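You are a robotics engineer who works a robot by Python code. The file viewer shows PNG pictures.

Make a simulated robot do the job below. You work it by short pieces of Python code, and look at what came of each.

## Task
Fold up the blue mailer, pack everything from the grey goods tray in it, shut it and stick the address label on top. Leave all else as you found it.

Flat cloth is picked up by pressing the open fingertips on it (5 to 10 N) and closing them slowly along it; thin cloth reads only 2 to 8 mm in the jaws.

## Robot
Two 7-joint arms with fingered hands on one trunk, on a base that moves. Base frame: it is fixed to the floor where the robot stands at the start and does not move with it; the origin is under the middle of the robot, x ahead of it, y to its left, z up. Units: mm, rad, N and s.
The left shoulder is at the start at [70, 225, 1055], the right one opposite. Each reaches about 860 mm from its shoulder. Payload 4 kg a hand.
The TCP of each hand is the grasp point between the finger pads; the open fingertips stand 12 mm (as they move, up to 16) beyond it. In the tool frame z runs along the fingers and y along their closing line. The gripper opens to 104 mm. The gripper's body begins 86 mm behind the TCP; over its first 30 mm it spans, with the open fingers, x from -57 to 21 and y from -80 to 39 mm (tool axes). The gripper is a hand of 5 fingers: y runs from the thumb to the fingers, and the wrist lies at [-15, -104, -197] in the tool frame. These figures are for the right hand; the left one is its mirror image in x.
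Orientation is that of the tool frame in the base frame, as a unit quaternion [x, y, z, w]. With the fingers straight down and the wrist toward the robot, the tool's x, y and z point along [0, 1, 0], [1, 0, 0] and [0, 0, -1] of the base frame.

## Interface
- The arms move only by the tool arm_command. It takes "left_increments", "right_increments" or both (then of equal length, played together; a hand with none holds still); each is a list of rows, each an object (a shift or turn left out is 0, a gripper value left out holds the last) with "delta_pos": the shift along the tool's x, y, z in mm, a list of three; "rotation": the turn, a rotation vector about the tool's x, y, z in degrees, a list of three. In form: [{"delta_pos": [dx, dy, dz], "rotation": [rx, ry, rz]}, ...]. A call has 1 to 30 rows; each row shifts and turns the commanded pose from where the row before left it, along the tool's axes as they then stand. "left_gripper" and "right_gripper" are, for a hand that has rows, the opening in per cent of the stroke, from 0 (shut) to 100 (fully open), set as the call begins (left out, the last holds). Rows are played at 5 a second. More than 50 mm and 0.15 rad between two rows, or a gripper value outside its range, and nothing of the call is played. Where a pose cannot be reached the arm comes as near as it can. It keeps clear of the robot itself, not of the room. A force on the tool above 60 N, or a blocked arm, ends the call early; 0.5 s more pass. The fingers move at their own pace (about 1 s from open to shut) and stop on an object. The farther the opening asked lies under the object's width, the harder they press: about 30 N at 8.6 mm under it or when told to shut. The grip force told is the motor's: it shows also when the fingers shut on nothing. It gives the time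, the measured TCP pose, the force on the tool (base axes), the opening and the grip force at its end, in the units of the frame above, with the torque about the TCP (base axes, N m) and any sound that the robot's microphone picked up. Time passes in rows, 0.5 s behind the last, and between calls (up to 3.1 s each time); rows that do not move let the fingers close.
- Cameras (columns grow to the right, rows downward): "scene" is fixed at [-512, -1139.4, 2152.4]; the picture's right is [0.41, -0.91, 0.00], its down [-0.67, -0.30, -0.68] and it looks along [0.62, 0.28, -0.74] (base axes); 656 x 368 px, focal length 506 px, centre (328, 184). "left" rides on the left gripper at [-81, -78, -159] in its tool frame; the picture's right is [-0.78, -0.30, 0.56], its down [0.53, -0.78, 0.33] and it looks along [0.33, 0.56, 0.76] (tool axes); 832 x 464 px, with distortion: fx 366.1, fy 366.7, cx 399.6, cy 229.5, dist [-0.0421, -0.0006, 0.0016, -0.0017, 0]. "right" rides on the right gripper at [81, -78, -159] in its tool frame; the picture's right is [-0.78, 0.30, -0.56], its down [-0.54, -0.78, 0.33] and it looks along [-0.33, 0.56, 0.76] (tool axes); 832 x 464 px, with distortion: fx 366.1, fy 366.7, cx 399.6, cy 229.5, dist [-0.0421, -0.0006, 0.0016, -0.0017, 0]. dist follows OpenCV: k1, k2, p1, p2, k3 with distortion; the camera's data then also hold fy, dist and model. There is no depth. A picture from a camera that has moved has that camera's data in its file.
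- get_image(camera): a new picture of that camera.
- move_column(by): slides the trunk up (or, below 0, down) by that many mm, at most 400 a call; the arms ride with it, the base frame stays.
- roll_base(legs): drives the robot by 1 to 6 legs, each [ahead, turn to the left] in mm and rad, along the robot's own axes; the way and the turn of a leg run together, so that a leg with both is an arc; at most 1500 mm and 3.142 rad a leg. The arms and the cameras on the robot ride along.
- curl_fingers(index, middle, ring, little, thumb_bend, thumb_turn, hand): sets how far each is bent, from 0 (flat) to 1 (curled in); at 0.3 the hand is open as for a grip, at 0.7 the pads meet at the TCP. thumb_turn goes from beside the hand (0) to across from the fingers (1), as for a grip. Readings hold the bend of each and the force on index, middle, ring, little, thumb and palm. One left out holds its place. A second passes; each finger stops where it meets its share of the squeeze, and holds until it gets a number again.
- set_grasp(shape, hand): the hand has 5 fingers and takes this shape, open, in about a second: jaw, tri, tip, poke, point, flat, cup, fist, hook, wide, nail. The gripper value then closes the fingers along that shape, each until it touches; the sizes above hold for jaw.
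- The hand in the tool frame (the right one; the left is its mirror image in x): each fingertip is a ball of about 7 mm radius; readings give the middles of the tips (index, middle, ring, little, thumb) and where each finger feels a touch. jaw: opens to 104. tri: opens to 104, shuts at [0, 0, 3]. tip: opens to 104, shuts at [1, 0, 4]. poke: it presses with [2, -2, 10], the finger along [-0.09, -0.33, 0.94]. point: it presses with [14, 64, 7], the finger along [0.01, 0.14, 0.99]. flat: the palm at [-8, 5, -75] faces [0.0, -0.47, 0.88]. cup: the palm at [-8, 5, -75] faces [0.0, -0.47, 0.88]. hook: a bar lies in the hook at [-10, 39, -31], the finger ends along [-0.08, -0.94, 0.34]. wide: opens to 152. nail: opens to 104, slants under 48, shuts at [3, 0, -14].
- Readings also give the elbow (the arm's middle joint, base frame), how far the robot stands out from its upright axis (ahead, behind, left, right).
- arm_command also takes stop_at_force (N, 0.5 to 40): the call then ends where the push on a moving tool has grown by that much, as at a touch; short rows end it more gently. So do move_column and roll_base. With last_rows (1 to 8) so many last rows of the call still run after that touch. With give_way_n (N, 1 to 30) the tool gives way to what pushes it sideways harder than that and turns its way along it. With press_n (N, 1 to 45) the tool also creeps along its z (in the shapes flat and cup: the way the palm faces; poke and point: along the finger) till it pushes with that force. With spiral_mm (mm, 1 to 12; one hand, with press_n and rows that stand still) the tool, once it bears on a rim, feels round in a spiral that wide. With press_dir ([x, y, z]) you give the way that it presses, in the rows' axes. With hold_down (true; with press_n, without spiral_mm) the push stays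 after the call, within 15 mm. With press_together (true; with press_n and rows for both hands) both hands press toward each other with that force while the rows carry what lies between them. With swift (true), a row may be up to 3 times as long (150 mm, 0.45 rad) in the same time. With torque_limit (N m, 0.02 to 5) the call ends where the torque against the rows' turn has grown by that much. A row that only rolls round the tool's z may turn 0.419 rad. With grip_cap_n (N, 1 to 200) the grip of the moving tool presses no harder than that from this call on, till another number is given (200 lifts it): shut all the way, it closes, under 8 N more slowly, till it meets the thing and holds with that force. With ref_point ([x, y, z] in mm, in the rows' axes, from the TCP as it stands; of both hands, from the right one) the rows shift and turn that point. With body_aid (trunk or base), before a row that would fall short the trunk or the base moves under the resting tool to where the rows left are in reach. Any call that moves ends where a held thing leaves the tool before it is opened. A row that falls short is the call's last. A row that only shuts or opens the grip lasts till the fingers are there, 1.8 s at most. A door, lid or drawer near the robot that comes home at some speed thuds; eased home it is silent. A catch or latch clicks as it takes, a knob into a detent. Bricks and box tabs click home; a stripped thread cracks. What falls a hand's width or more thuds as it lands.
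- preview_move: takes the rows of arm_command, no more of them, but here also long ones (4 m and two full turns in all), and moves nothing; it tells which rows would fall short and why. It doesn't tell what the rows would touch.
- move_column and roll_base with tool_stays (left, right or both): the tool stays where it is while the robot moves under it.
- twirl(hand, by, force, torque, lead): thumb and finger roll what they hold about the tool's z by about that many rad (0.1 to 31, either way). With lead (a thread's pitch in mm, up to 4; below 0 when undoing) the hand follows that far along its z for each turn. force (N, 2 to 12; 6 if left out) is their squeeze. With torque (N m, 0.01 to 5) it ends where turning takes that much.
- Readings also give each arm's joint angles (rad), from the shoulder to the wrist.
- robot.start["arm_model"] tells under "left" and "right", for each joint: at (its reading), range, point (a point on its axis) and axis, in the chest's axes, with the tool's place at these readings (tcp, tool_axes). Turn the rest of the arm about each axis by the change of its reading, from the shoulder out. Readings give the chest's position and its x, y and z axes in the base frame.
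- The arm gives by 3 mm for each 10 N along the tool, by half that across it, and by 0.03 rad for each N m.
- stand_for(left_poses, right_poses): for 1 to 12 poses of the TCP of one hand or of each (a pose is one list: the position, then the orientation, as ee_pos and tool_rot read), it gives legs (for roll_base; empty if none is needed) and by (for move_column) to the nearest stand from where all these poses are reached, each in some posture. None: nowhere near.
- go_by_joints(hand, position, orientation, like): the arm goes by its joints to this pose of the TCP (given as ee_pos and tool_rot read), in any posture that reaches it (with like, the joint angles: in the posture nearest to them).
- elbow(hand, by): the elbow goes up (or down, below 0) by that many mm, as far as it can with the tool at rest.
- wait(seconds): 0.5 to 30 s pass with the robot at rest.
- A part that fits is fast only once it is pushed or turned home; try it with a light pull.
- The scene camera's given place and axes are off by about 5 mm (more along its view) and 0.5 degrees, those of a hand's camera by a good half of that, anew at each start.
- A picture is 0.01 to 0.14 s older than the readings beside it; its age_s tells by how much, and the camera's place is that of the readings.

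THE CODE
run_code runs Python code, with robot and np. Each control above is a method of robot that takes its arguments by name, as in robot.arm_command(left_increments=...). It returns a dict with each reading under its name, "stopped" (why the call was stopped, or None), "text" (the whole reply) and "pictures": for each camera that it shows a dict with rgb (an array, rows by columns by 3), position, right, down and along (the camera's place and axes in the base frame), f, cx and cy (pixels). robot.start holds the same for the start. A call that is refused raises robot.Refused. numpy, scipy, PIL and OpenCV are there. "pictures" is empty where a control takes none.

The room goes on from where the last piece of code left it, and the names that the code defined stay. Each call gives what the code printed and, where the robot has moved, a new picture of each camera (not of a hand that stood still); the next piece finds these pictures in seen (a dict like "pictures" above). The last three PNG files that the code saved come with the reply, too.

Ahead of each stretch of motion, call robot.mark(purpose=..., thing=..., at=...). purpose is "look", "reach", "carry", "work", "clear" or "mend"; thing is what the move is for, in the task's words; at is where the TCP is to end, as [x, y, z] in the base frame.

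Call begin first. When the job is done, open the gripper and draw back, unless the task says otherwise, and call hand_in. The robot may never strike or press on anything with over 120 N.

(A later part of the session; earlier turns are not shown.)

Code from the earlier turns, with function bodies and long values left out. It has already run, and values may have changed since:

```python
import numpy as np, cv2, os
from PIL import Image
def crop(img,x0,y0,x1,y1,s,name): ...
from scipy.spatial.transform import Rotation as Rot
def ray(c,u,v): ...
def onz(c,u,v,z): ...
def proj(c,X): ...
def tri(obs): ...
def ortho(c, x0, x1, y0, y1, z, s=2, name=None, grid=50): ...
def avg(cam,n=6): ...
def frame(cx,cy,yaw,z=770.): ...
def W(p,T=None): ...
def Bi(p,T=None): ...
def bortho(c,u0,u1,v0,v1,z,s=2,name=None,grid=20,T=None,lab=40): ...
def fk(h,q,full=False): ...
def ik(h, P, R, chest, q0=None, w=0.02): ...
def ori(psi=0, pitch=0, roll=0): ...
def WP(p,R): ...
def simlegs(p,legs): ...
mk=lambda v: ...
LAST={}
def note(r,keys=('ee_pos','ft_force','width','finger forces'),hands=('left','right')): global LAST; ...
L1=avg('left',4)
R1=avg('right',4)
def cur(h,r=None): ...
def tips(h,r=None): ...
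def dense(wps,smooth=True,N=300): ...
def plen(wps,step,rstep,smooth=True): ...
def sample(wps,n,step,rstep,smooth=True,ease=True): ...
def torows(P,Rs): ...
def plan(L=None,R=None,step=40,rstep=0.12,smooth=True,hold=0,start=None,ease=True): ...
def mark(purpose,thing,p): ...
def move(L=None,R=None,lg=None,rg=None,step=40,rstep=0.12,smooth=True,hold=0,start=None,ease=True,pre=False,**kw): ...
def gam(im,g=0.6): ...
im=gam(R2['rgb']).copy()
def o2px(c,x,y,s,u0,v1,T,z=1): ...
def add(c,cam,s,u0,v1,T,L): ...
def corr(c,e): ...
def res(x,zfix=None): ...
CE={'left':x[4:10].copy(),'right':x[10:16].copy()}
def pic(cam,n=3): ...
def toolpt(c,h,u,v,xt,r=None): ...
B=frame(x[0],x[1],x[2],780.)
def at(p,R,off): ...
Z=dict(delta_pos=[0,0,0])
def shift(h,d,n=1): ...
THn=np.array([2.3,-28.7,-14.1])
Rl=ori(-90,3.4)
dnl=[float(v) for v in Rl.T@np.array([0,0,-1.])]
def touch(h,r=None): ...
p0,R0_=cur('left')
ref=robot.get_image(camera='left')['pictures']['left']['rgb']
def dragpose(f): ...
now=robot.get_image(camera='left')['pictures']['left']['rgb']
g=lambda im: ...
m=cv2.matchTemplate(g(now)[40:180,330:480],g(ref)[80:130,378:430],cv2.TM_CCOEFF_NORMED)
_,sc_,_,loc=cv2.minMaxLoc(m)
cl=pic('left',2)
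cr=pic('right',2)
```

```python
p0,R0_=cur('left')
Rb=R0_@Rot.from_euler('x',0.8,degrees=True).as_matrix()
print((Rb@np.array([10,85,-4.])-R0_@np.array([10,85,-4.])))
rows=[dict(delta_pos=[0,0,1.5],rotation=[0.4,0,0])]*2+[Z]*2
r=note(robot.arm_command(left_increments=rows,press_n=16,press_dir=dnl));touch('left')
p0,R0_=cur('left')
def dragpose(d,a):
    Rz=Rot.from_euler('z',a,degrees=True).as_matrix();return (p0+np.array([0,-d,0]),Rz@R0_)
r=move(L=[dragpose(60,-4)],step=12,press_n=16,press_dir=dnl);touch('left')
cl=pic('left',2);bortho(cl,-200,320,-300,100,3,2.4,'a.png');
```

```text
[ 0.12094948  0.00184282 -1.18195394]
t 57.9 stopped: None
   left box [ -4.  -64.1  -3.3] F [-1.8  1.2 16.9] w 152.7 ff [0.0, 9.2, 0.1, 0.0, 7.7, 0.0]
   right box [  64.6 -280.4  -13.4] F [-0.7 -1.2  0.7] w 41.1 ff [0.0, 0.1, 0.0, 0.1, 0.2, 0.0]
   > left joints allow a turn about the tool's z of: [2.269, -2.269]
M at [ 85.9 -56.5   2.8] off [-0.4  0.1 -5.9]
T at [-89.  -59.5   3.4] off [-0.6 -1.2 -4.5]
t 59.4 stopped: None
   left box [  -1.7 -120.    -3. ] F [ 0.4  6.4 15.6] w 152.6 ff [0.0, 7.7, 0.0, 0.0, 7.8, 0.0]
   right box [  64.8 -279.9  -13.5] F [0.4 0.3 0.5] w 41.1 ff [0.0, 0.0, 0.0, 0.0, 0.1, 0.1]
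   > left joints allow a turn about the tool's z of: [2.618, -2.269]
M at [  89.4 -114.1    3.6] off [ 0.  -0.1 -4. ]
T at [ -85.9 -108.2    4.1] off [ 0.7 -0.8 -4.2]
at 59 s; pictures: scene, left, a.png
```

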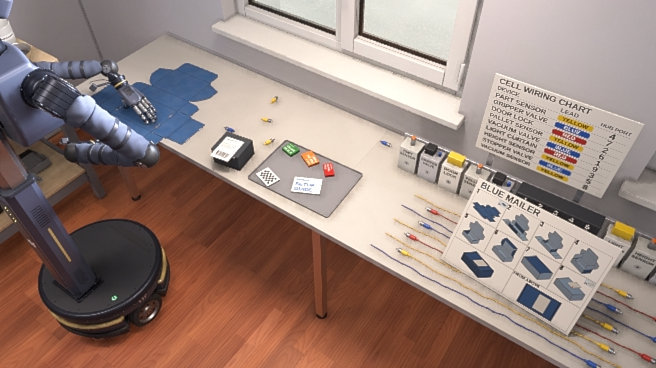

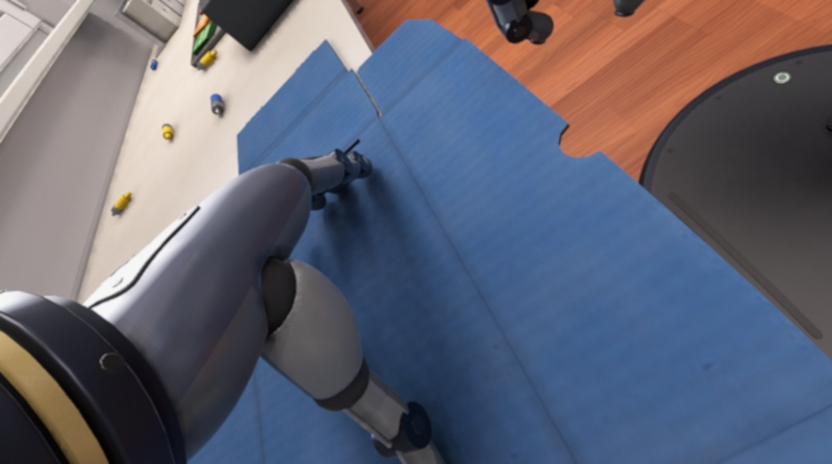

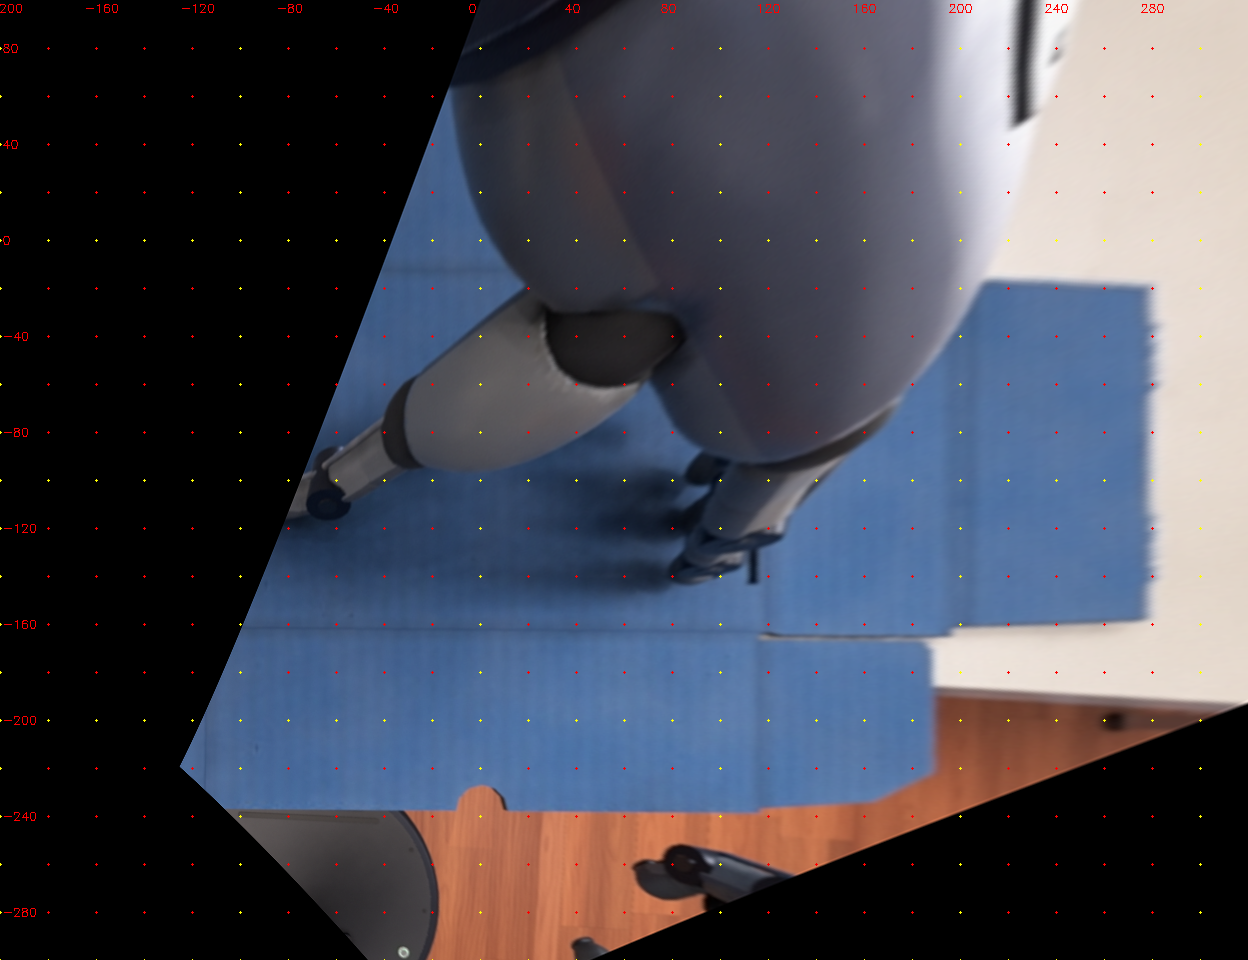

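```python
r=move(R=[at([60,-310,-14],ori(-3,38),THn)],step=12)
print(tips('right').round(1))
p0,R0_=cur('left')
r=move(L=[dragpose(48,-3.4)],step=12,press_n=17,press_dir=dnl);touch('left')
cl=pic('left',2);bortho(cl,-200,320,-340,60,3,2.4,'a.png');
```

```text
t 60.3 stopped: None
   left box [  -1.4 -120.7   -3.2] F [ 1.   5.7 15.8] w 152.6 ff [0.0, 7.6, 0.0, 0.0, 8.3, 0.0]
   right box [  64.  -278.5   -3.8] F [-0.1 -0.1 -0.1] w 41.1 ff [0.0, 0.1, 0.1, 0.0, 0.0, 0.0]
   > right joints allow a turn about the tool's z of: [2.094, -3.316]
[[  63.8 -264.6   25. ]
 [  71.4 -310.5   30.8]
 [  86.6 -318.7   35.9]
 [  97.4 -323.8   40.6]
 [  62.  -309.6   -9.8]]
t 61.7 stopped: None
   left box [  -2.3 -168.3   -3.3] F [-0.5  6.9 17.6] w 152.7 ff [0.1, 8.8, 0.1, 0.0, 9.4, 0.0]
   right box [  63.8 -278.8   -3.8] F [-0.5  0.3  0.5] w 41.1 ff [0.0, 0.0, 0.0, 0.0, 0.0, 0.0]
   > left joints allow a turn about the tool's z of: [2.793, -2.269]
M at [  89.6 -168.8    3.2] off [-0.3 -1.4 -5. ]
T at [ -84.4 -150.1    2.8] off [ 0.7 -0.8 -6.4]
at 62 s; pictures: scene, right, left, a.png
```

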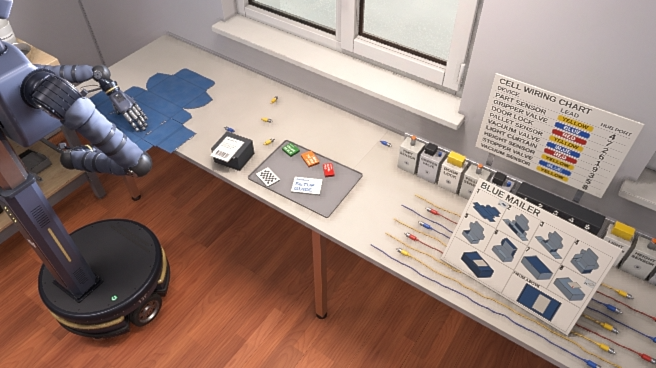

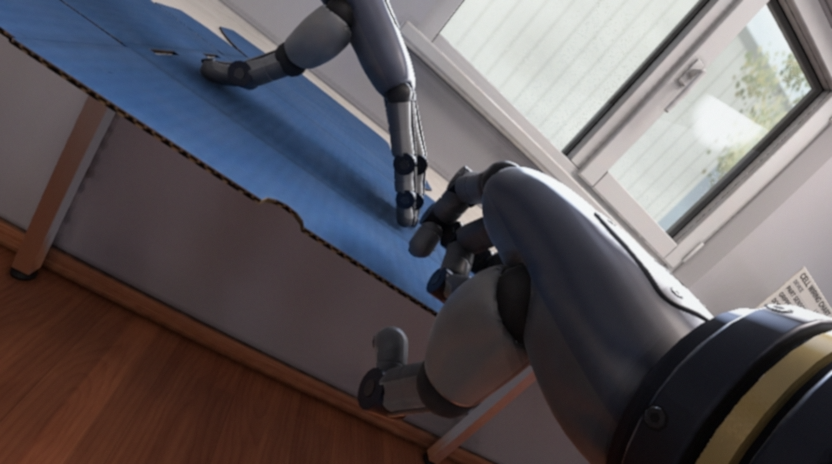

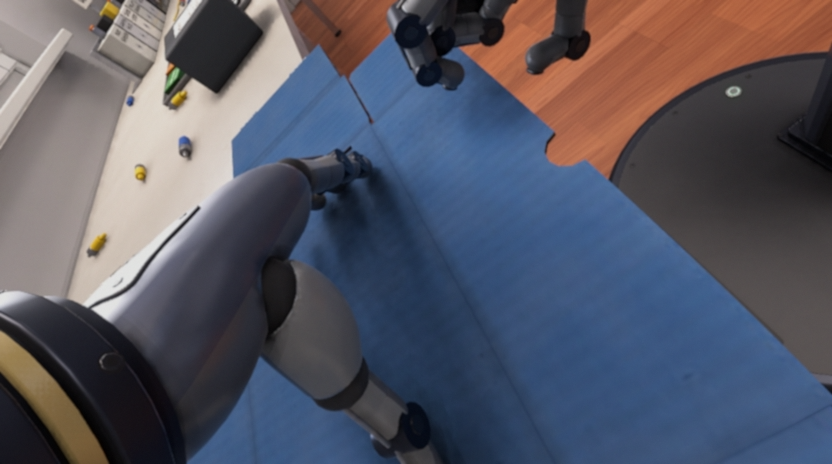

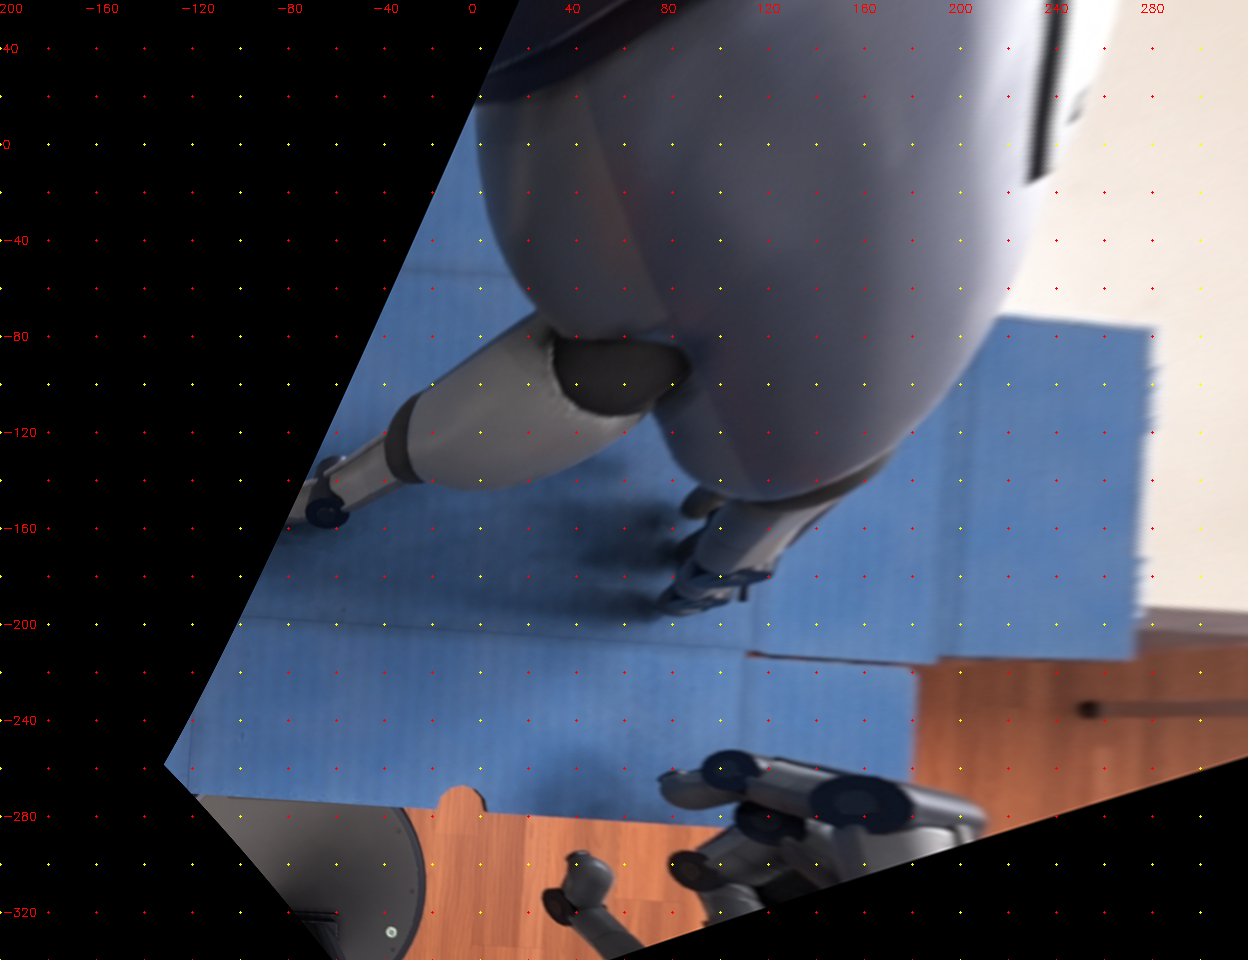

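```python
B0=B.copy()
def reframe(du,dv,da):
    global B
    o=W([du,dv,0]);yaw=np.arctan2(B[1,1],B[0,1])+np.radians(da);B=frame(o[0],o[1],yaw,780.)
    print('frame',o.round(1),np.degrees(yaw).round(2))
reframe(2.6,-125.9,-3.8)
D=dict(a=119.3,b=76.3,H=76.3,fw=116.8,ear=71.5,so=77.0,rim=7.2,si=73.8,lid=148.6,lw=109.3,dust=66.5,tuck=70,tw=104.2)
def hinge(T,p,ax,ang):
    M=np.eye(4);M[:3,:3]=Rot.from_rotvec(np.array(ax,float)*np.radians(ang)).as_matrix();p=np.array([p[0],p[1],1.5]);M[:3,3]=p-M[:3,:3]@p;return T@M
ANG0=dict(F=0,K=0,L=0,T=0,eFR=0,eFL=0,eKR=0,eKL=0,dR=0,dL=0,oR=0,oL=0,iR=0,iL=0,tilt=0,du=0,dv=0,da=0)
def panels(A):
    A={**ANG0,**A};d=D;a,b,H=d['a'],d['b'],d['H']
    I=np.eye(4);I[:3,:3]=Rot.from_euler('z',A['da'],degrees=True).as_matrix();I[:2,3]=A['du'],A['dv']
    I=hinge(I,(0,b),(-1,0,0),A['tilt'])
    out={'base':(I,[(-a,-b),(a,-b),(a,b),(-a,b)])}
    TF=hinge(I,(0,-b),(-1,0,0),A['F']);TK=hinge(I,(0,b),(1,0,0),A['K']);f=d['fw']
    out['F']=(TF,[(-f,-b),(-f,-b-H),(-10.5,-b-H),(-7,-b-H+7.5),(0,-b-H+10.5),(7,-b-H+7.5),(10.5,-b-H),(f,-b-H),(f,-b)])
    out['K']=(TK,[(-f,b),(-f,b+H),(f,b+H),(f,b)])
    l0=b+H;l1=l0+d['lid'];w=d['lw'];TL=hinge(TK,(0,l0),(1,0,0),A['L']);out['L']=(TL,[(-w,l0),(-w,l1),(w,l1),(w,l0)])
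    t=d['tw'];e=l1+d['tuck'];out['T']=(hinge(TL,(0,l1),(1,0,0),A['T']),[(-t,l1),(-t,e-18),(-t+5,e-5),(-t+18,e),(t-18,e),(t-5,e-5),(t,e-18),(t,l1)])
    for s,n in((1,'R'),(-1,'L')):
        for sv,m,T in((-1,'F',TF),(1,'K',TK)):
            out['e'+m+n]=(hinge(T,(s*f,0),(0,-s,0),A['e'+m+n]),[(s*u,sv*v) for u,v in[(f,b+2.5),(f+d['ear']-4,b+2.5),(f+d['ear'],b+7),(f+d['ear'],b+H-17.5),(f+d['ear']-23,b+H-5.5),(f,b+H-2)]])
        out['d'+n]=(hinge(TL,(s*w,0),(0,-s,0),A['d'+n]),[(s*u,v) for u,v in[(w,l0+2),(w+10,l0+3.5),(w+27,l0+14),(w+48,l0+38),(w+d['dust'],l0+66),(w+d['dust'],l1-30.5),(w,l1-7.5)]])
        To=hinge(I,(s*a,0),(0,-s,0),A['o'+n]);u1=a+d['so'];u2=u1+d['rim'];u3=u2+d['si']
        out['o'+n]=(To,[(s*a,-b-.5),(s*u1,-b-.5),(s*u1,b+.5),(s*a,b+.5)])
        Tr=hinge(To,(s*u1,0),(0,-s,0),A['i'+n]/2);out['r'+n]=(Tr,[(s*u1,-73),(s*u2,-73),(s*u2,73),(s*u1,73)])
        Ti=hinge(Tr,(s*u2,0),(0,-s,0),A['i'+n]/2)
        out['i'+n]=(Ti,[(s*u,v) for u,v in[(u2,-73),(u3,-70),(u3,-54),(u3+3,-53),(u3+3,-28),(u3,-27),(u3,27),(u3+3,28),(u3+3,53),(u3,54),(u3,70),(u2,73)]])
    return out
def ppt(A,name,u,v,z=1.5):
    T=panels(A)[name][0];return (T@np.array([u,v,z,1.]))[:3]
def overlay(c,A,name=None,s=1.6,T=None,only=None,box=None,g=0.75,z=3):
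    im=gam(c['rgb'],g);x0,y0=0,0
    if box: x0,y0,x1,y1=box;im=im[y0:y1,x0:x1]
    im=cv2.resize(im,None,fx=s,fy=s,interpolation=cv2.INTER_CUBIC)
    for k,(M,poly) in panels(A).items():
        if only and k not in only: continue
        P=np.array([[u,v,z,1] for u,v in poly+poly[:1]])@M.T
        Q=np.concatenate([np.linspace(P[i,:3],P[i+1,:3],max(2,int(np.linalg.norm(P[i]-P[i+1])/3))) for i in range(len(poly))])
        Xw=W(Q,T);dd=Xw-c['position'];ok=(dd@c['along'])>0.45*np.linalg.norm(dd,axis=1)
        for u,v in (proj(c,Xw[ok])-[x0,y0]+.5)*s-.5 if ok.any() else []:
            if 0<=u<im.shape[1] and 0<=v<im.shape[0]: cv2.circle(im,(int(round(u)),int(round(v))),1,(255,255,0),-1)
    if name: Image.fromarray(im).save(name)
    return im
overlay(corr(L1,CE['left']),{},'a.png',3,B0,box=(420,0,832,464));overlay(corr(R1,CE['right']),{},'b.png',3,B0,box=(0,0,400,464));overlay(cl,{},'c.png');
```

```text
frame [666.9 285.4 780. ] -11.15
at 62 s; pictures: a.png, b.png, c.png
```

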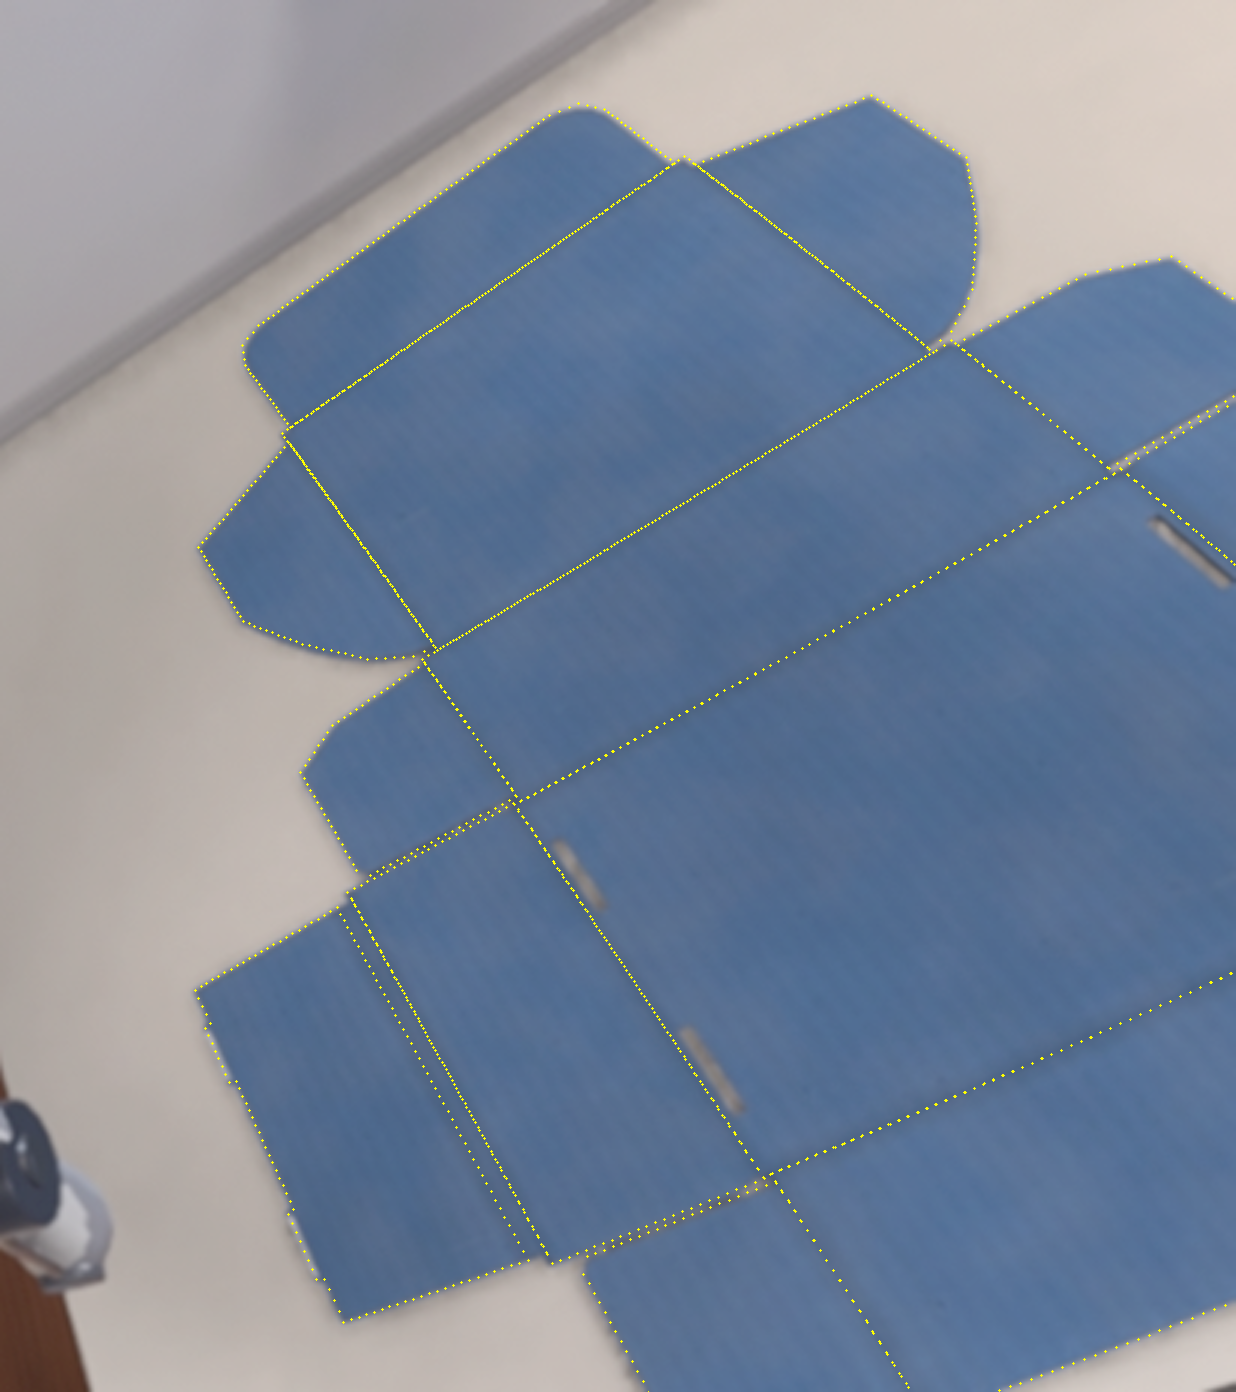

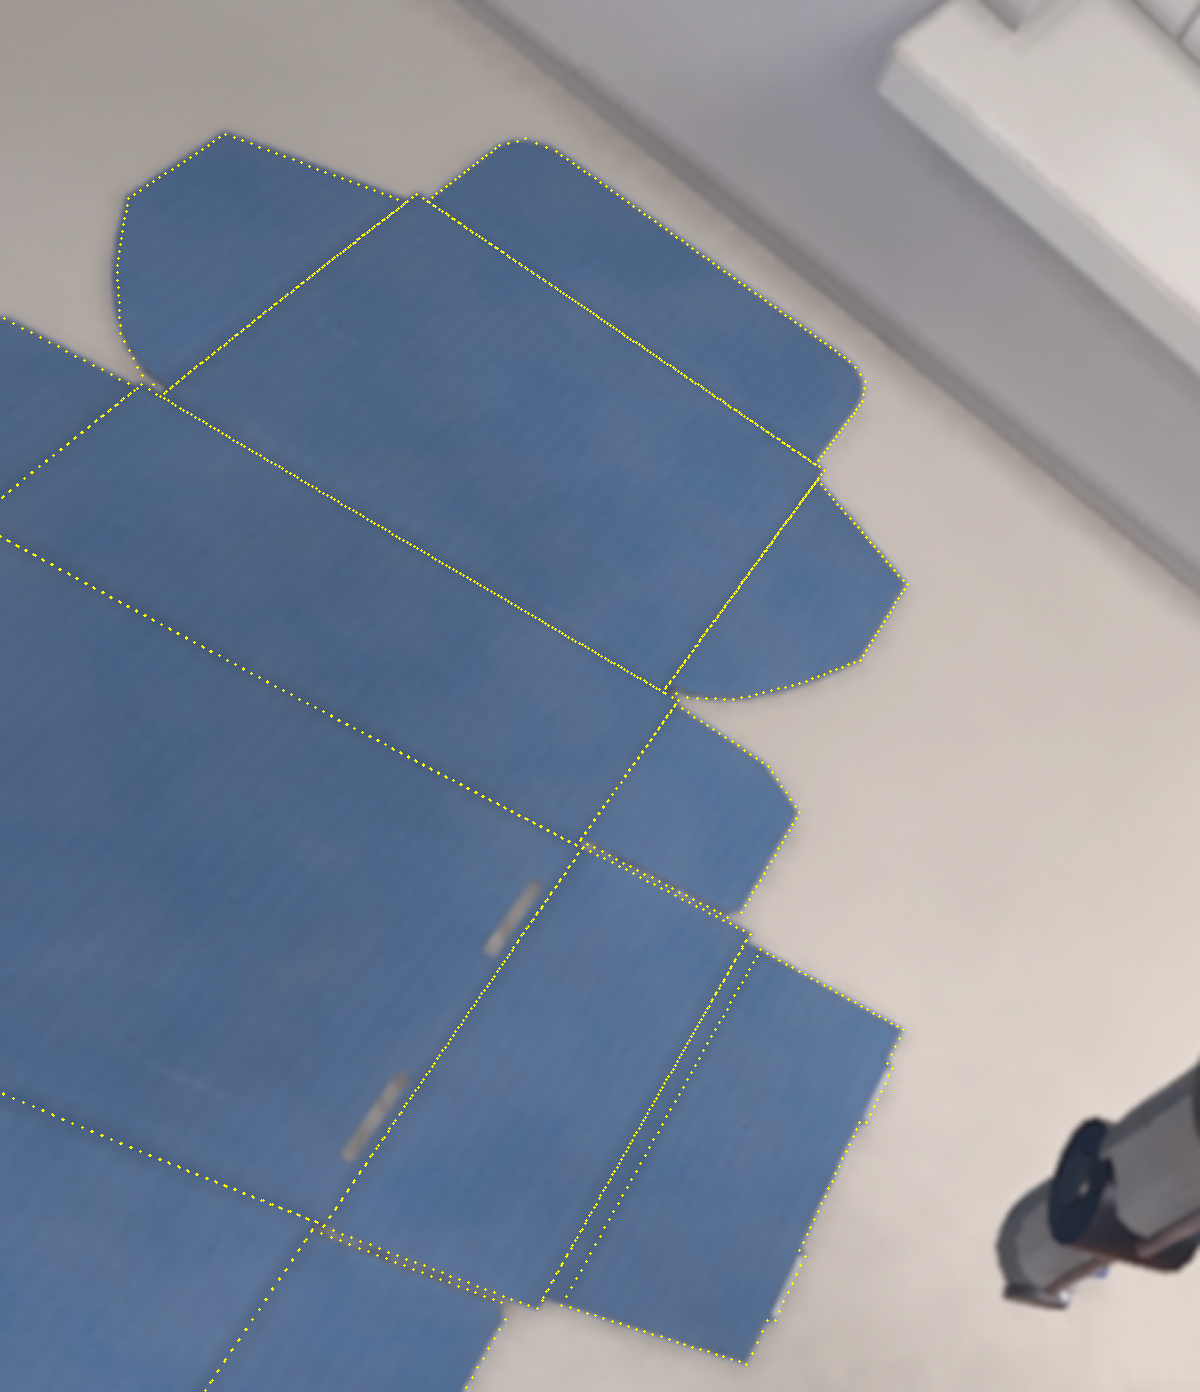

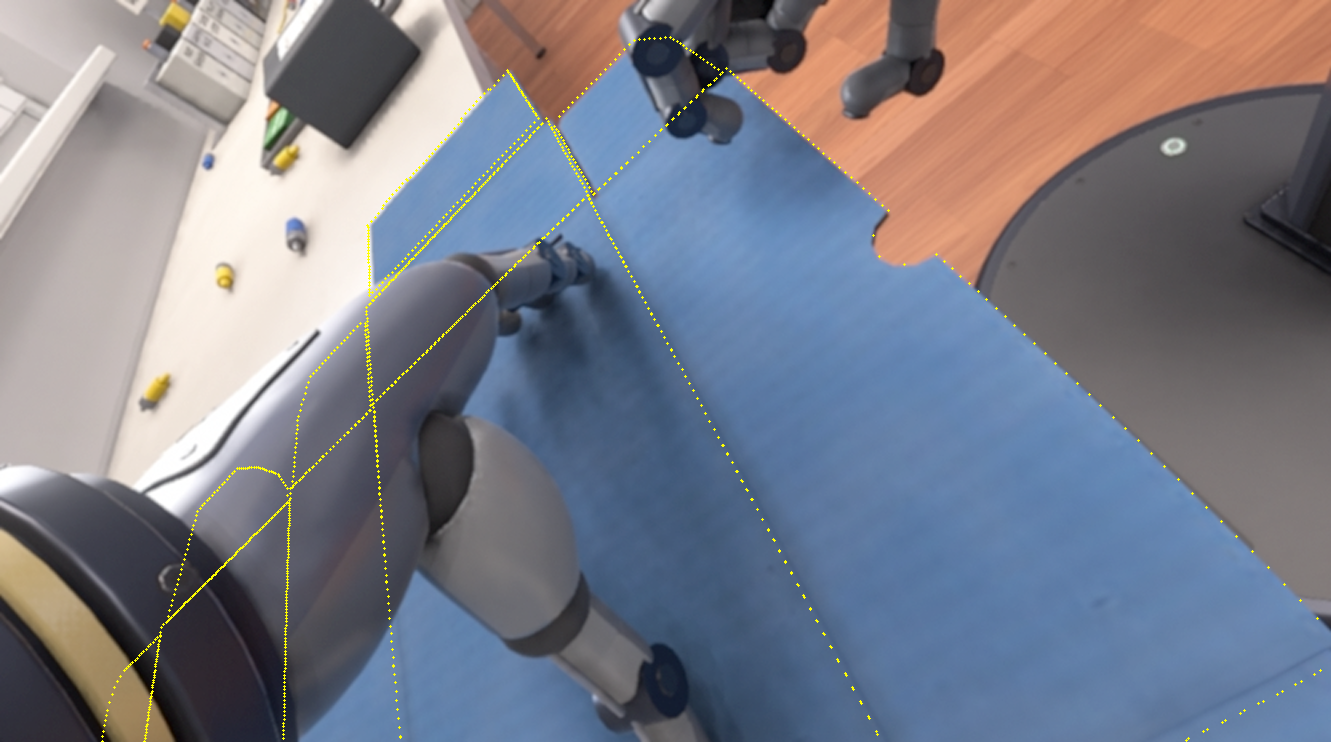

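```python
import matplotlib
from matplotlib.path import Path as MPath
def seg(a,b,ra,rb,n,tag): return [(np.array(a,float)*(1-t)+np.array(b,float)*t,ra*(1-t)+rb*t,tag) for t in np.linspace(0,1,n)]
MCP=np.array([[6,24,-78],[-12,26,-77],[-30,24,-79],[-46,18,-84.]])
def handmodel(h,ft):
    ft=np.array(ft,float)*([1,1,1] if h=='right' else [-1,1,1]);S=[]
    for i,Lf in enumerate((93,98,92,76)):
        a,b=MCP[i],ft[i];d=np.linalg.norm(b-a);e=(b-a)/d;n=np.array([0,e[2],-e[1]]);hh=np.sqrt(max(Lf**2-d*d,0))/2*0.85
        p1=a+e*d*0.42+n*hh;p2=a+e*d*0.82+n*hh*0.6
        S+=seg(a,p1,11,9,4,'IMRL'[i])+seg(p1,p2,9,8,3,'IMRL'[i])+seg(p2,b,8,7,3,'IMRL'[i])[:-1]+[(b,7,'IMRL'[i]+'tip')]
    a=np.array([2,-36,-92.]);b=ft[4];d=np.linalg.norm(b-a);e=(b-a)/d;n=np.array([0,-e[2],e[1]]);hh=np.sqrt(max(101**2-d*d,0))/2*0.8
    p1=a+e*d*0.5+n*hh;p2=a+e*d*0.82+n*hh*0.85
    S+=seg(a,(a+p1)/2,18,19,2,'T')+seg((a+p1)/2,p1,19,11,3,'T')+seg(p1,p2,10,9.5,3,'T')+seg(p2,b,9.5,7.5,3,'T')[:-1]+[(b,7.5,'Ttip')]
    for xx in (5,-18,-41): S+=seg([xx,18,-86],[xx*0.7-5,-45,-122],16,22,5,'palm')
    S+=seg([-15,-58,-136],[-15,-104,-197],40,50,4,'wrist')+seg([40,-78,-162],[81,-78,-162],15,24,3,'cam')
    P=np.array([s[0] for s in S])*([1,1,1] if h=='right' else [-1,1,1])
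    return P,np.array([s[1] for s in S]),[s[2] for s in S]
def chest():
    c=LAST['chest position'];ax=np.array(LAST['chest axes']);return (c[0],c[1],c[2],LAST['robot x, y, heading'][2])
def spheres(h,pose,ft=None,arm=False):
    P,r,tg=handmodel(h,LAST[h+'_fingertips'] if ft is None else ft);P=P@pose[1].T+pose[0]
    if arm:
        q,e1,e2,pts=ik(h,*WP(*pose),chest(),LAST[h+'_joint angles']);pts=Bi(pts)
        fa=seg(pts[5],pts[3],45,52,7,'forearm' if e1<2 else 'forearm(UNREACH %.0f)'%e1);P=np.r_[P,[s[0] for s in fa]];r=np.r_[r,[s[1] for s in fa]];tg=tg+[s[2] for s in fa]
    return P,r,tg
def pdist(P,M,poly):
    Q=(P-M[:3,3])@M[:3,:3];pl=np.array(poly,float);ins=MPath(pl).contains_points(Q[:,:2])
    A_=pl;B_=np.roll(pl,-1,0);E=B_-A_;t=np.clip(((Q[:,None,:2]-A_)*E).sum(2)/(E*E).sum(1),0,1)
    d2=np.linalg.norm(Q[:,None,:2]-(A_+t[...,None]*E),axis=2).min(1);d2[ins]=0
    return np.hypot(d2,Q[:,2]-1.5)-1.5
TABLE_V=-48.5
def clear(h,pose,A,ft=None,arm=False,lim=12,other=None,quiet=False):
    P,r,tg=spheres(h,pose,ft,arm);res={}
    def put(k,d):
        for i in np.where(d<lim)[0]:
            kk=(tg[i],k);res[kk]=min(res.get(kk,99),d[i])
    for k,(M,poly) in panels(A).items(): put(k,pdist(P,M,poly)-r)
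    put('table',np.hypot(np.maximum(P[:,2],0),np.maximum(TABLE_V-P[:,1],0))-r)
    if other is not None:
        P2,r2,t2=other;put('other',(np.linalg.norm(P[:,None]-P2,axis=2)-r2).min(1)-r-15)
    s=' '.join('%s/%s:%.0f'%(a,b,d) for (a,b),d in sorted(res.items(),key=lambda x:x[1])[:9])
    if not quiet: print(h,np.round(pose[0]),s)
    return res
def drawhand(im,c,h,pose,s=1.6,ft=None):
    P,r,tg=spheres(h,pose,ft);X=W(P);uv=proj(c,X);dz=(X-c['position'])@c['along']
    for (u,v),rr,z,t in zip(uv,r,dz,tg):
        if z>60: cv2.circle(im,(int(u*s),int(v*s)),int(rr/z*c['f']*s),(0,255,0),1)
    return im
cr=pic('right',1)
im=drawhand(overlay(cr,{}),cr,'left',cur('left'));Image.fromarray(drawhand(im,cr,'right',cur('right'))).save('a.png')
im=drawhand(overlay(cl,{}),cl,'right',cur('right'));Image.fromarray(im).save('b.png')
THl=np.array([0.6,-83.3,-14.8])
Lhold=at([-88,108,10],ori(-90,3.6,-12),THl)
def rpose(beta,pitch,r=138,u=50): return at(ppt(dict(tilt=beta),'F',u,-r,-7.5),ori(0,pitch),THn)
for beta in (0,25,50,60,70,75):
    clear('left',Lhold,dict(tilt=beta),arm=True,lim=20);clear('right',rpose(beta,38-beta*0.33),dict(tilt=beta),arm=True,other=spheres('left',Lhold,arm=True))
print(Bi(LAST['chest position']))
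```

```text
Traceback (most recent call last):
  File "code36", line 2, in <module>
    import matplotlib
ModuleNotFoundError: No module named 'matplotlib'
at 62 s; pictures: none, as the robot has not moved
```

```python
def seg(a,b,ra,rb,n,tag): return [(np.array(a,float)*(1-t)+np.array(b,float)*t,ra*(1-t)+rb*t,tag) for t in np.linspace(0,1,n)]
MCP=np.array([[6,24,-78],[-12,26,-77],[-30,24,-79],[-46,18,-84.]])
def handmodel(h,ft):
    ft=np.array(ft,float)*([1,1,1] if h=='right' else [-1,1,1]);S=[]
    for i,Lf in enumerate((93,98,92,76)):
        a,b=MCP[i],ft[i];d=np.linalg.norm(b-a);e=(b-a)/d;n=np.array([0,e[2],-e[1]]);hh=np.sqrt(max(Lf**2-d*d,0))/2*0.85
        p1=a+e*d*0.42+n*hh;p2=a+e*d*0.82+n*hh*0.6
        S+=seg(a,p1,11,9,4,'IMRL'[i])+seg(p1,p2,9,8,3,'IMRL'[i])+seg(p2,b,8,7,3,'IMRL'[i])[:-1]+[(b,7,'IMRL'[i]+'tip')]
    a=np.array([2,-36,-92.]);b=ft[4];d=np.linalg.norm(b-a);e=(b-a)/d;n=np.array([0,-e[2],e[1]]);hh=np.sqrt(max(101**2-d*d,0))/2*0.8
    p1=a+e*d*0.5+n*hh;p2=a+e*d*0.82+n*hh*0.85
    S+=seg(a,(a+p1)/2,18,19,2,'T')+seg((a+p1)/2,p1,19,11,3,'T')+seg(p1,p2,10,9.5,3,'T')+seg(p2,b,9.5,7.5,3,'T')[:-1]+[(b,7.5,'Ttip')]
    for xx in (5,-18,-41): S+=seg([xx,18,-86],[xx*0.7-5,-45,-122],16,22,5,'palm')
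    S+=seg([-15,-58,-136],[-15,-104,-197],40,50,4,'wrist')+seg([40,-78,-162],[81,-78,-162],15,24,3,'cam')
    P=np.array([s[0] for s in S])*([1,1,1] if h=='right' else [-1,1,1])
    return P,np.array([s[1] for s in S]),[s[2] for s in S]
def chest():
    c=LAST['chest position'];return (c[0],c[1],c[2],LAST['robot x, y, heading'][2])
def spheres(h,pose,ft=None,arm=False,ch=None):
    P,r,tg=handmodel(h,LAST[h+'_fingertips'] if ft is None else ft);P=P@pose[1].T+pose[0]
    if arm:
        q,e1,e2,pts=ik(h,*WP(*pose),ch or chest(),LAST[h+'_joint angles']);pts=Bi(pts)
        if e1>2 or e2>1: print('  UNREACH',h,round(e1),round(e2),q.round(2))
        fa=seg(pts[5],pts[3],45,52,7,'forearm');P=np.r_[P,[s[0] for s in fa]];r=np.r_[r,[s[1] for s in fa]];tg=tg+[s[2] for s in fa]
    return P,r,tg
def pdist(P,M,poly):
    Q=(P-M[:3,3])@M[:3,:3];pl=np.array(poly,np.float32)
    d2=np.array([max(0,-cv2.pointPolygonTest(pl,(float(q[0]),float(q[1])),True)) for q in Q])
    return np.hypot(d2,Q[:,2]-1.5)-1.5
TABLE_V=-48.5
def clear(h,pose,A,ft=None,arm=False,lim=12,other=None,quiet=False,ch=None):
    P,r,tg=spheres(h,pose,ft,arm,ch);res={}
    def put(k,d):
        for i in np.where(d<lim)[0]:
            kk=(tg[i],k);res[kk]=min(res.get(kk,99),d[i])
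    for k,(M,poly) in panels(A).items(): put(k,pdist(P,M,poly)-r)
    put('table',np.where(P[:,1]>TABLE_V,P[:,2],np.hypot(np.maximum(P[:,2],0),TABLE_V-P[:,1]))-r)
    if other is not None:
        P2,r2,t2=other;put('other',(np.linalg.norm(P[:,None]-P2,axis=2)-r2).min(1)-r-15)
    s=' '.join('%s/%s:%.0f'%(a,b,d) for (a,b),d in sorted(res.items(),key=lambda x:x[1])[:9])
    if not quiet: print(h,np.round(pose[0]),s)
    return res
def drawhand(im,c,h,pose,s=1.6,ft=None):
    P,r,tg=spheres(h,pose,ft);X=W(P);uv=proj(c,X);dz=(X-c['position'])@c['along']
    for (u,v),rr,z,t in zip(uv,r,dz,tg):
        if z>60: cv2.circle(im,(int(u*s),int(v*s)),int(rr/z*c['f']*s),(0,255,0),1)
    return im
cr=pic('right',1)
im=drawhand(overlay(cr,{}),cr,'left',cur('left'));Image.fromarray(drawhand(im,cr,'right',cur('right'))).save('a.png')
im=drawhand(overlay(cl,{}),cl,'right',cur('right'));Image.fromarray(im).save('b.png')
THl=np.array([0.6,-83.3,-14.8])
Lhold=at([-88,108,10],ori(-90,3.6,-12),THl)
def rpose(beta,pitch,r=138,u=50): return at(ppt(dict(tilt=beta),'F',u,-r,-7.5),ori(0,pitch),THn)
for beta in (0,25,50,60,70,75):
    print(beta);clear('left',Lhold,dict(tilt=beta),arm=True,lim=20);clear('right',rpose(beta,38-beta*0.33),dict(tilt=beta),arm=True,other=spheres('left',Lhold,arm=True))
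print(Bi(LAST['chest position']))
```

```text
0
left [ -4. 105.   1.] Mtip/K:-1 Ttip/K:1 Rtip/K:1 Mtip/table:2 Ttip/table:4 Rtip/table:4 M/K:6 R/K:8 Itip/K:9
right [  52. -107.   -1.] Ttip/F:-0 T/F:1
25
left [ -4. 105.   1.] Mtip/table:2 Ttip/table:4 Rtip/table:4 M/table:9 R/table:11 Itip/table:12 T/table:13 Ttip/K:15 Ltip/table:16
right [ 52. -90.  86.] Ttip/F:-0 T/F:5
50
left [ -4. 105.   1.] Mtip/table:2 Ttip/table:4 Rtip/table:4 M/table:9 R/table:11 Itip/table:12 T/table:13 Ltip/table:16 I/table:19
right [ 52. -36. 157.] Ttip/F:-0 T/F:8
60
left [ -4. 105.   1.] Mtip/table:2 Ttip/table:4 forearm/eFL:4 Rtip/table:4 M/table:9 R/table:11 Itip/table:12 T/table:13 Ltip/table:16
right [ 52.  -7. 178.] Ttip/F:-0 T/F:9
70
left [ -4. 105.   1.] forearm/eFL:-21 Mtip/table:2 Ttip/table:4 Rtip/table:4 M/table:9 R/table:11 Itip/table:12 T/table:13 cam/F:16
right [ 52.  26. 194.] Ttip/F:-0 T/F:10
75
left [ -4. 105.   1.] forearm/eFL:-36 cam/F:1 Mtip/table:2 Ttip/table:4 Rtip/table:4 cam/base:6 M/table:9 R/table:11 cam/eFL:11
right [ 52.  43. 199.] Ttip/F:-0 T/F:10
[  45.20580546 -437.90612227  453.2       ]
at 62 s; pictures: a.png, b.png
```

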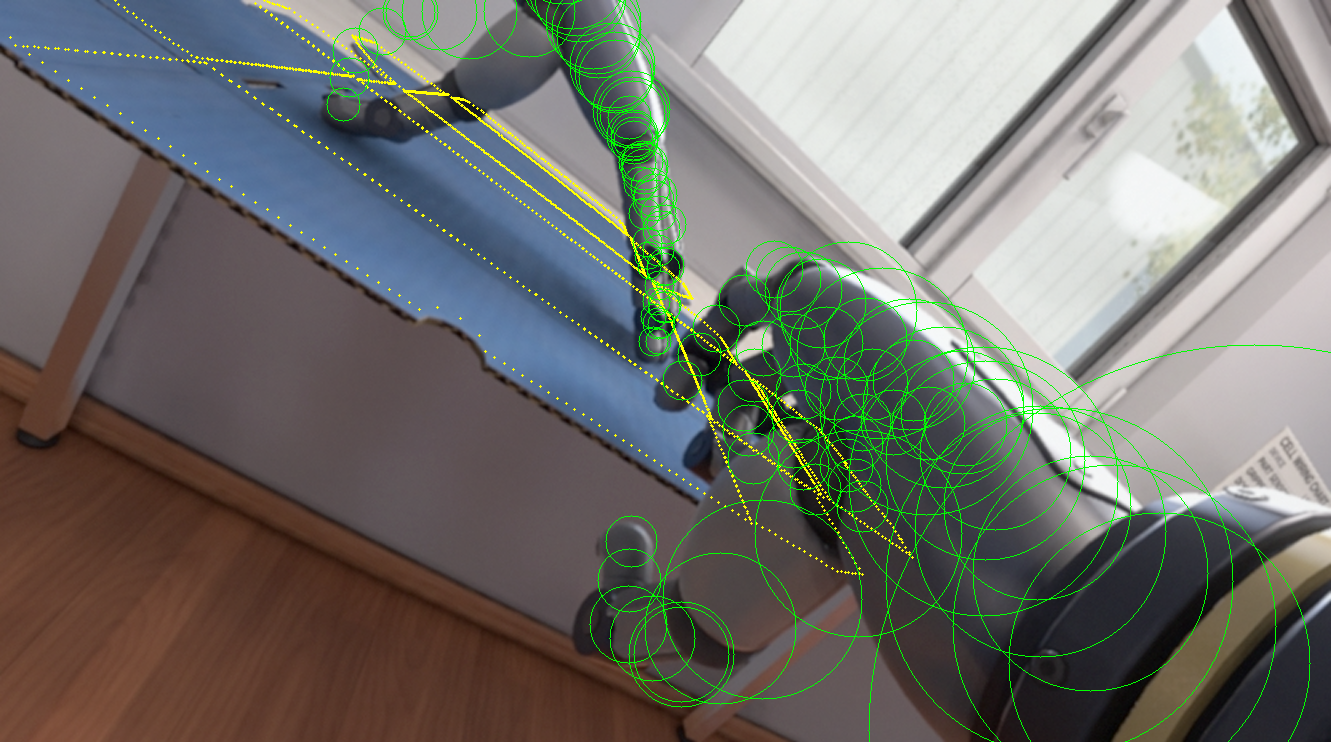

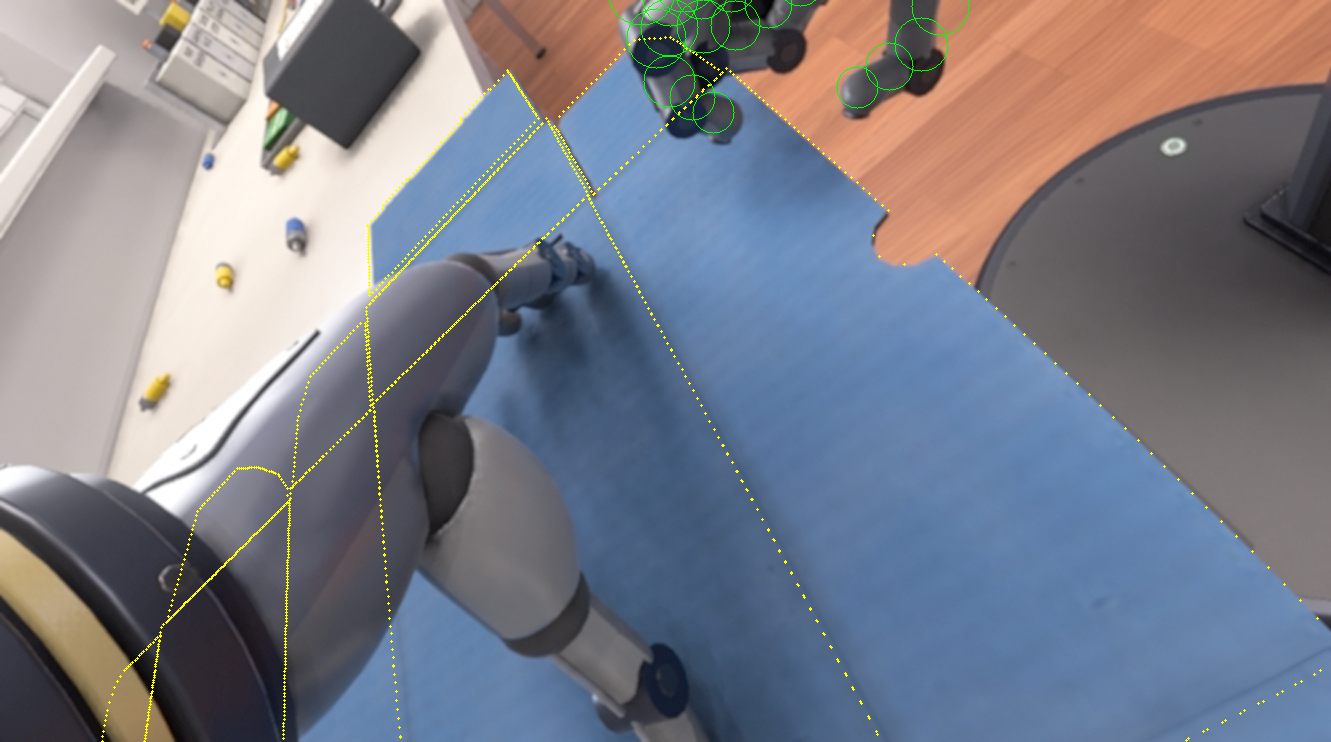

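```python
Lhold=at([-145,108,10],ori(-90,3.6,-10),THl)
for beta in (60,70,75): clear('left',Lhold,dict(tilt=beta),arm=True,lim=20)
p,R=cur('left')
Lw=[(p+[0,4,16],R),(Lhold[0]+[0,-15,18],Lhold[1]),(Lhold[0]+[0,0,4],Lhold[1])]
Rw=[at([54,-170,-13],ori(0,38),THn),at([50,-138,-11],ori(0,38),THn)]
move(Lw,Rw,step=25,pre=True)
mark('reach','back wall of the mailer',Lhold[0])
r=move(Lw,Rw,step=25)
dnl=[float(v) for v in Lhold[1].T@np.array([0,0,-1.])]
r=note(robot.arm_command(left_increments=[Z]*5,press_n=20,press_dir=dnl,hold_down=True));touch('left')
print(Bi(r['left_elbow']),tips('right').round(1))
for beta in (60,65,70,75): clear('left',cur('left'),dict(tilt=beta),arm=True,lim=20)
```

```text
left [-61. 106.   1.] Mtip/table:3 Ttip/table:4 Rtip/table:6 M/table:10 Itip/table:11 R/table:12 T/table:14 Ltip/table:18 I/table:19
left [-61. 106.   1.] forearm/eFL:2 Mtip/table:3 Ttip/table:4 Rtip/table:6 M/table:10 cam/eFL:10 Itip/table:11 cam/oL:12 R/table:12
left [-61. 106.   1.] cam/eFL:-4 forearm/eFL:-2 cam/oL:0 Mtip/table:3 Ttip/table:4 Rtip/table:6 M/table:10 Itip/table:11 R/table:12
8 rows: every row is in reach
left fingertips at the last pose, as now bent (base frame): [[755.0, 247.0, 790.0], [776.0, 235.0, 781.0], [793.0, 239.0, 783.0], [817.0, 249.0, 796.0], [801.0, 409.0, 784.0]]
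right fingertips at the last pose, as now bent (base frame): [[565.0, 253.0, 803.0], [519.0, 252.0, 809.0], [508.0, 238.0, 814.0], [501.0, 228.0, 819.0], [521.0, 262.0, 769.0]]
t 62.6 stopped: stopped in row 3 (left hand): the held thing left the tool; the commanded pose is now the measured one
   left box [ -9.  -32.5   3.8] F [ 0.1 -0.1  0.3] w 151.8 ff [0.0, 0.1, 0.0, 0.1, 0.1, 0.0]
   right box [  64.5 -146.    -6.1] F [-0.2 -0.2 -0.3] w 41.1 ff [0.0, 0.0, 0.0, 0.0, 0.0, 0.0]
   > left joints allow a turn about the tool's z of: [2.793, -2.443]
   > right joints allow a turn about the tool's z of: [1.92, -3.316]
   > stopped in row 3 (left hand): the held thing left the tool; the commanded pose is now the measured one
t 64.0 stopped: None
   left box [ -7.1 -30.3  -3.8] F [-3.  -5.1 18.8] w 152.9 ff [0.1, 8.1, 0.0, 0.0, 10.6, 0.0]
   right box [  64.1 -146.5   -6.5] F [ 0.1  0.3 -0.2] w 41.1 ff [0.0, 0.0, 0.0, 0.0, 0.0, 0.0]
   > left joints allow a turn about the tool's z of: [2.618, -2.443]
M at [ 82.5 -27.4   1.5] off [ 0.1 -0.  -5.1]
T at [-92.  -23.4   3. ] off [ 0.6 -0.3 -5.3]
[-345.64288057 -210.4874673   212.3       ] [[  63.1 -132.5   22.3]
 [  73.3 -178.    28.1]
 [  89.  -185.3   33.3]
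 [ 100.  -189.7   38. ]
 [  63.9 -177.7  -12.5]]
left [ -7. -30.  -4.] forearm/eFL:-47 wrist/F:-42 wrist/base:-33 wrist/eFL:-29 palm/base:-23 forearm/F:-21 wrist/oL:-11 palm/F:-4 Mtip/table:-0
left [ -7. -30.  -4.] wrist/F:-46 wrist/eFL:-44 forearm/eFL:-38 forearm/F:-38 wrist/base:-26 wrist/oL:-14 palm/base:-11 Mtip/table:-0 Ttip/table:1
left [ -7. -30.  -4.] wrist/eFL:-42 wrist/F:-41 forearm/eFL:-37 forearm/F:-36 wrist/base:-16 wrist/oL:-10 Mtip/table:-0 palm/base:-0 Ttip/table:1
left [ -7. -30.  -4.] wrist/eFL:-24 wrist/F:-24 forearm/eFL:-20 forearm/F:-19 wrist/base:-4 wrist/oL:-2 Mtip/table:-0 Ttip/table:1 Itip/table:5
at 64 s; pictures: scene, right, left
```

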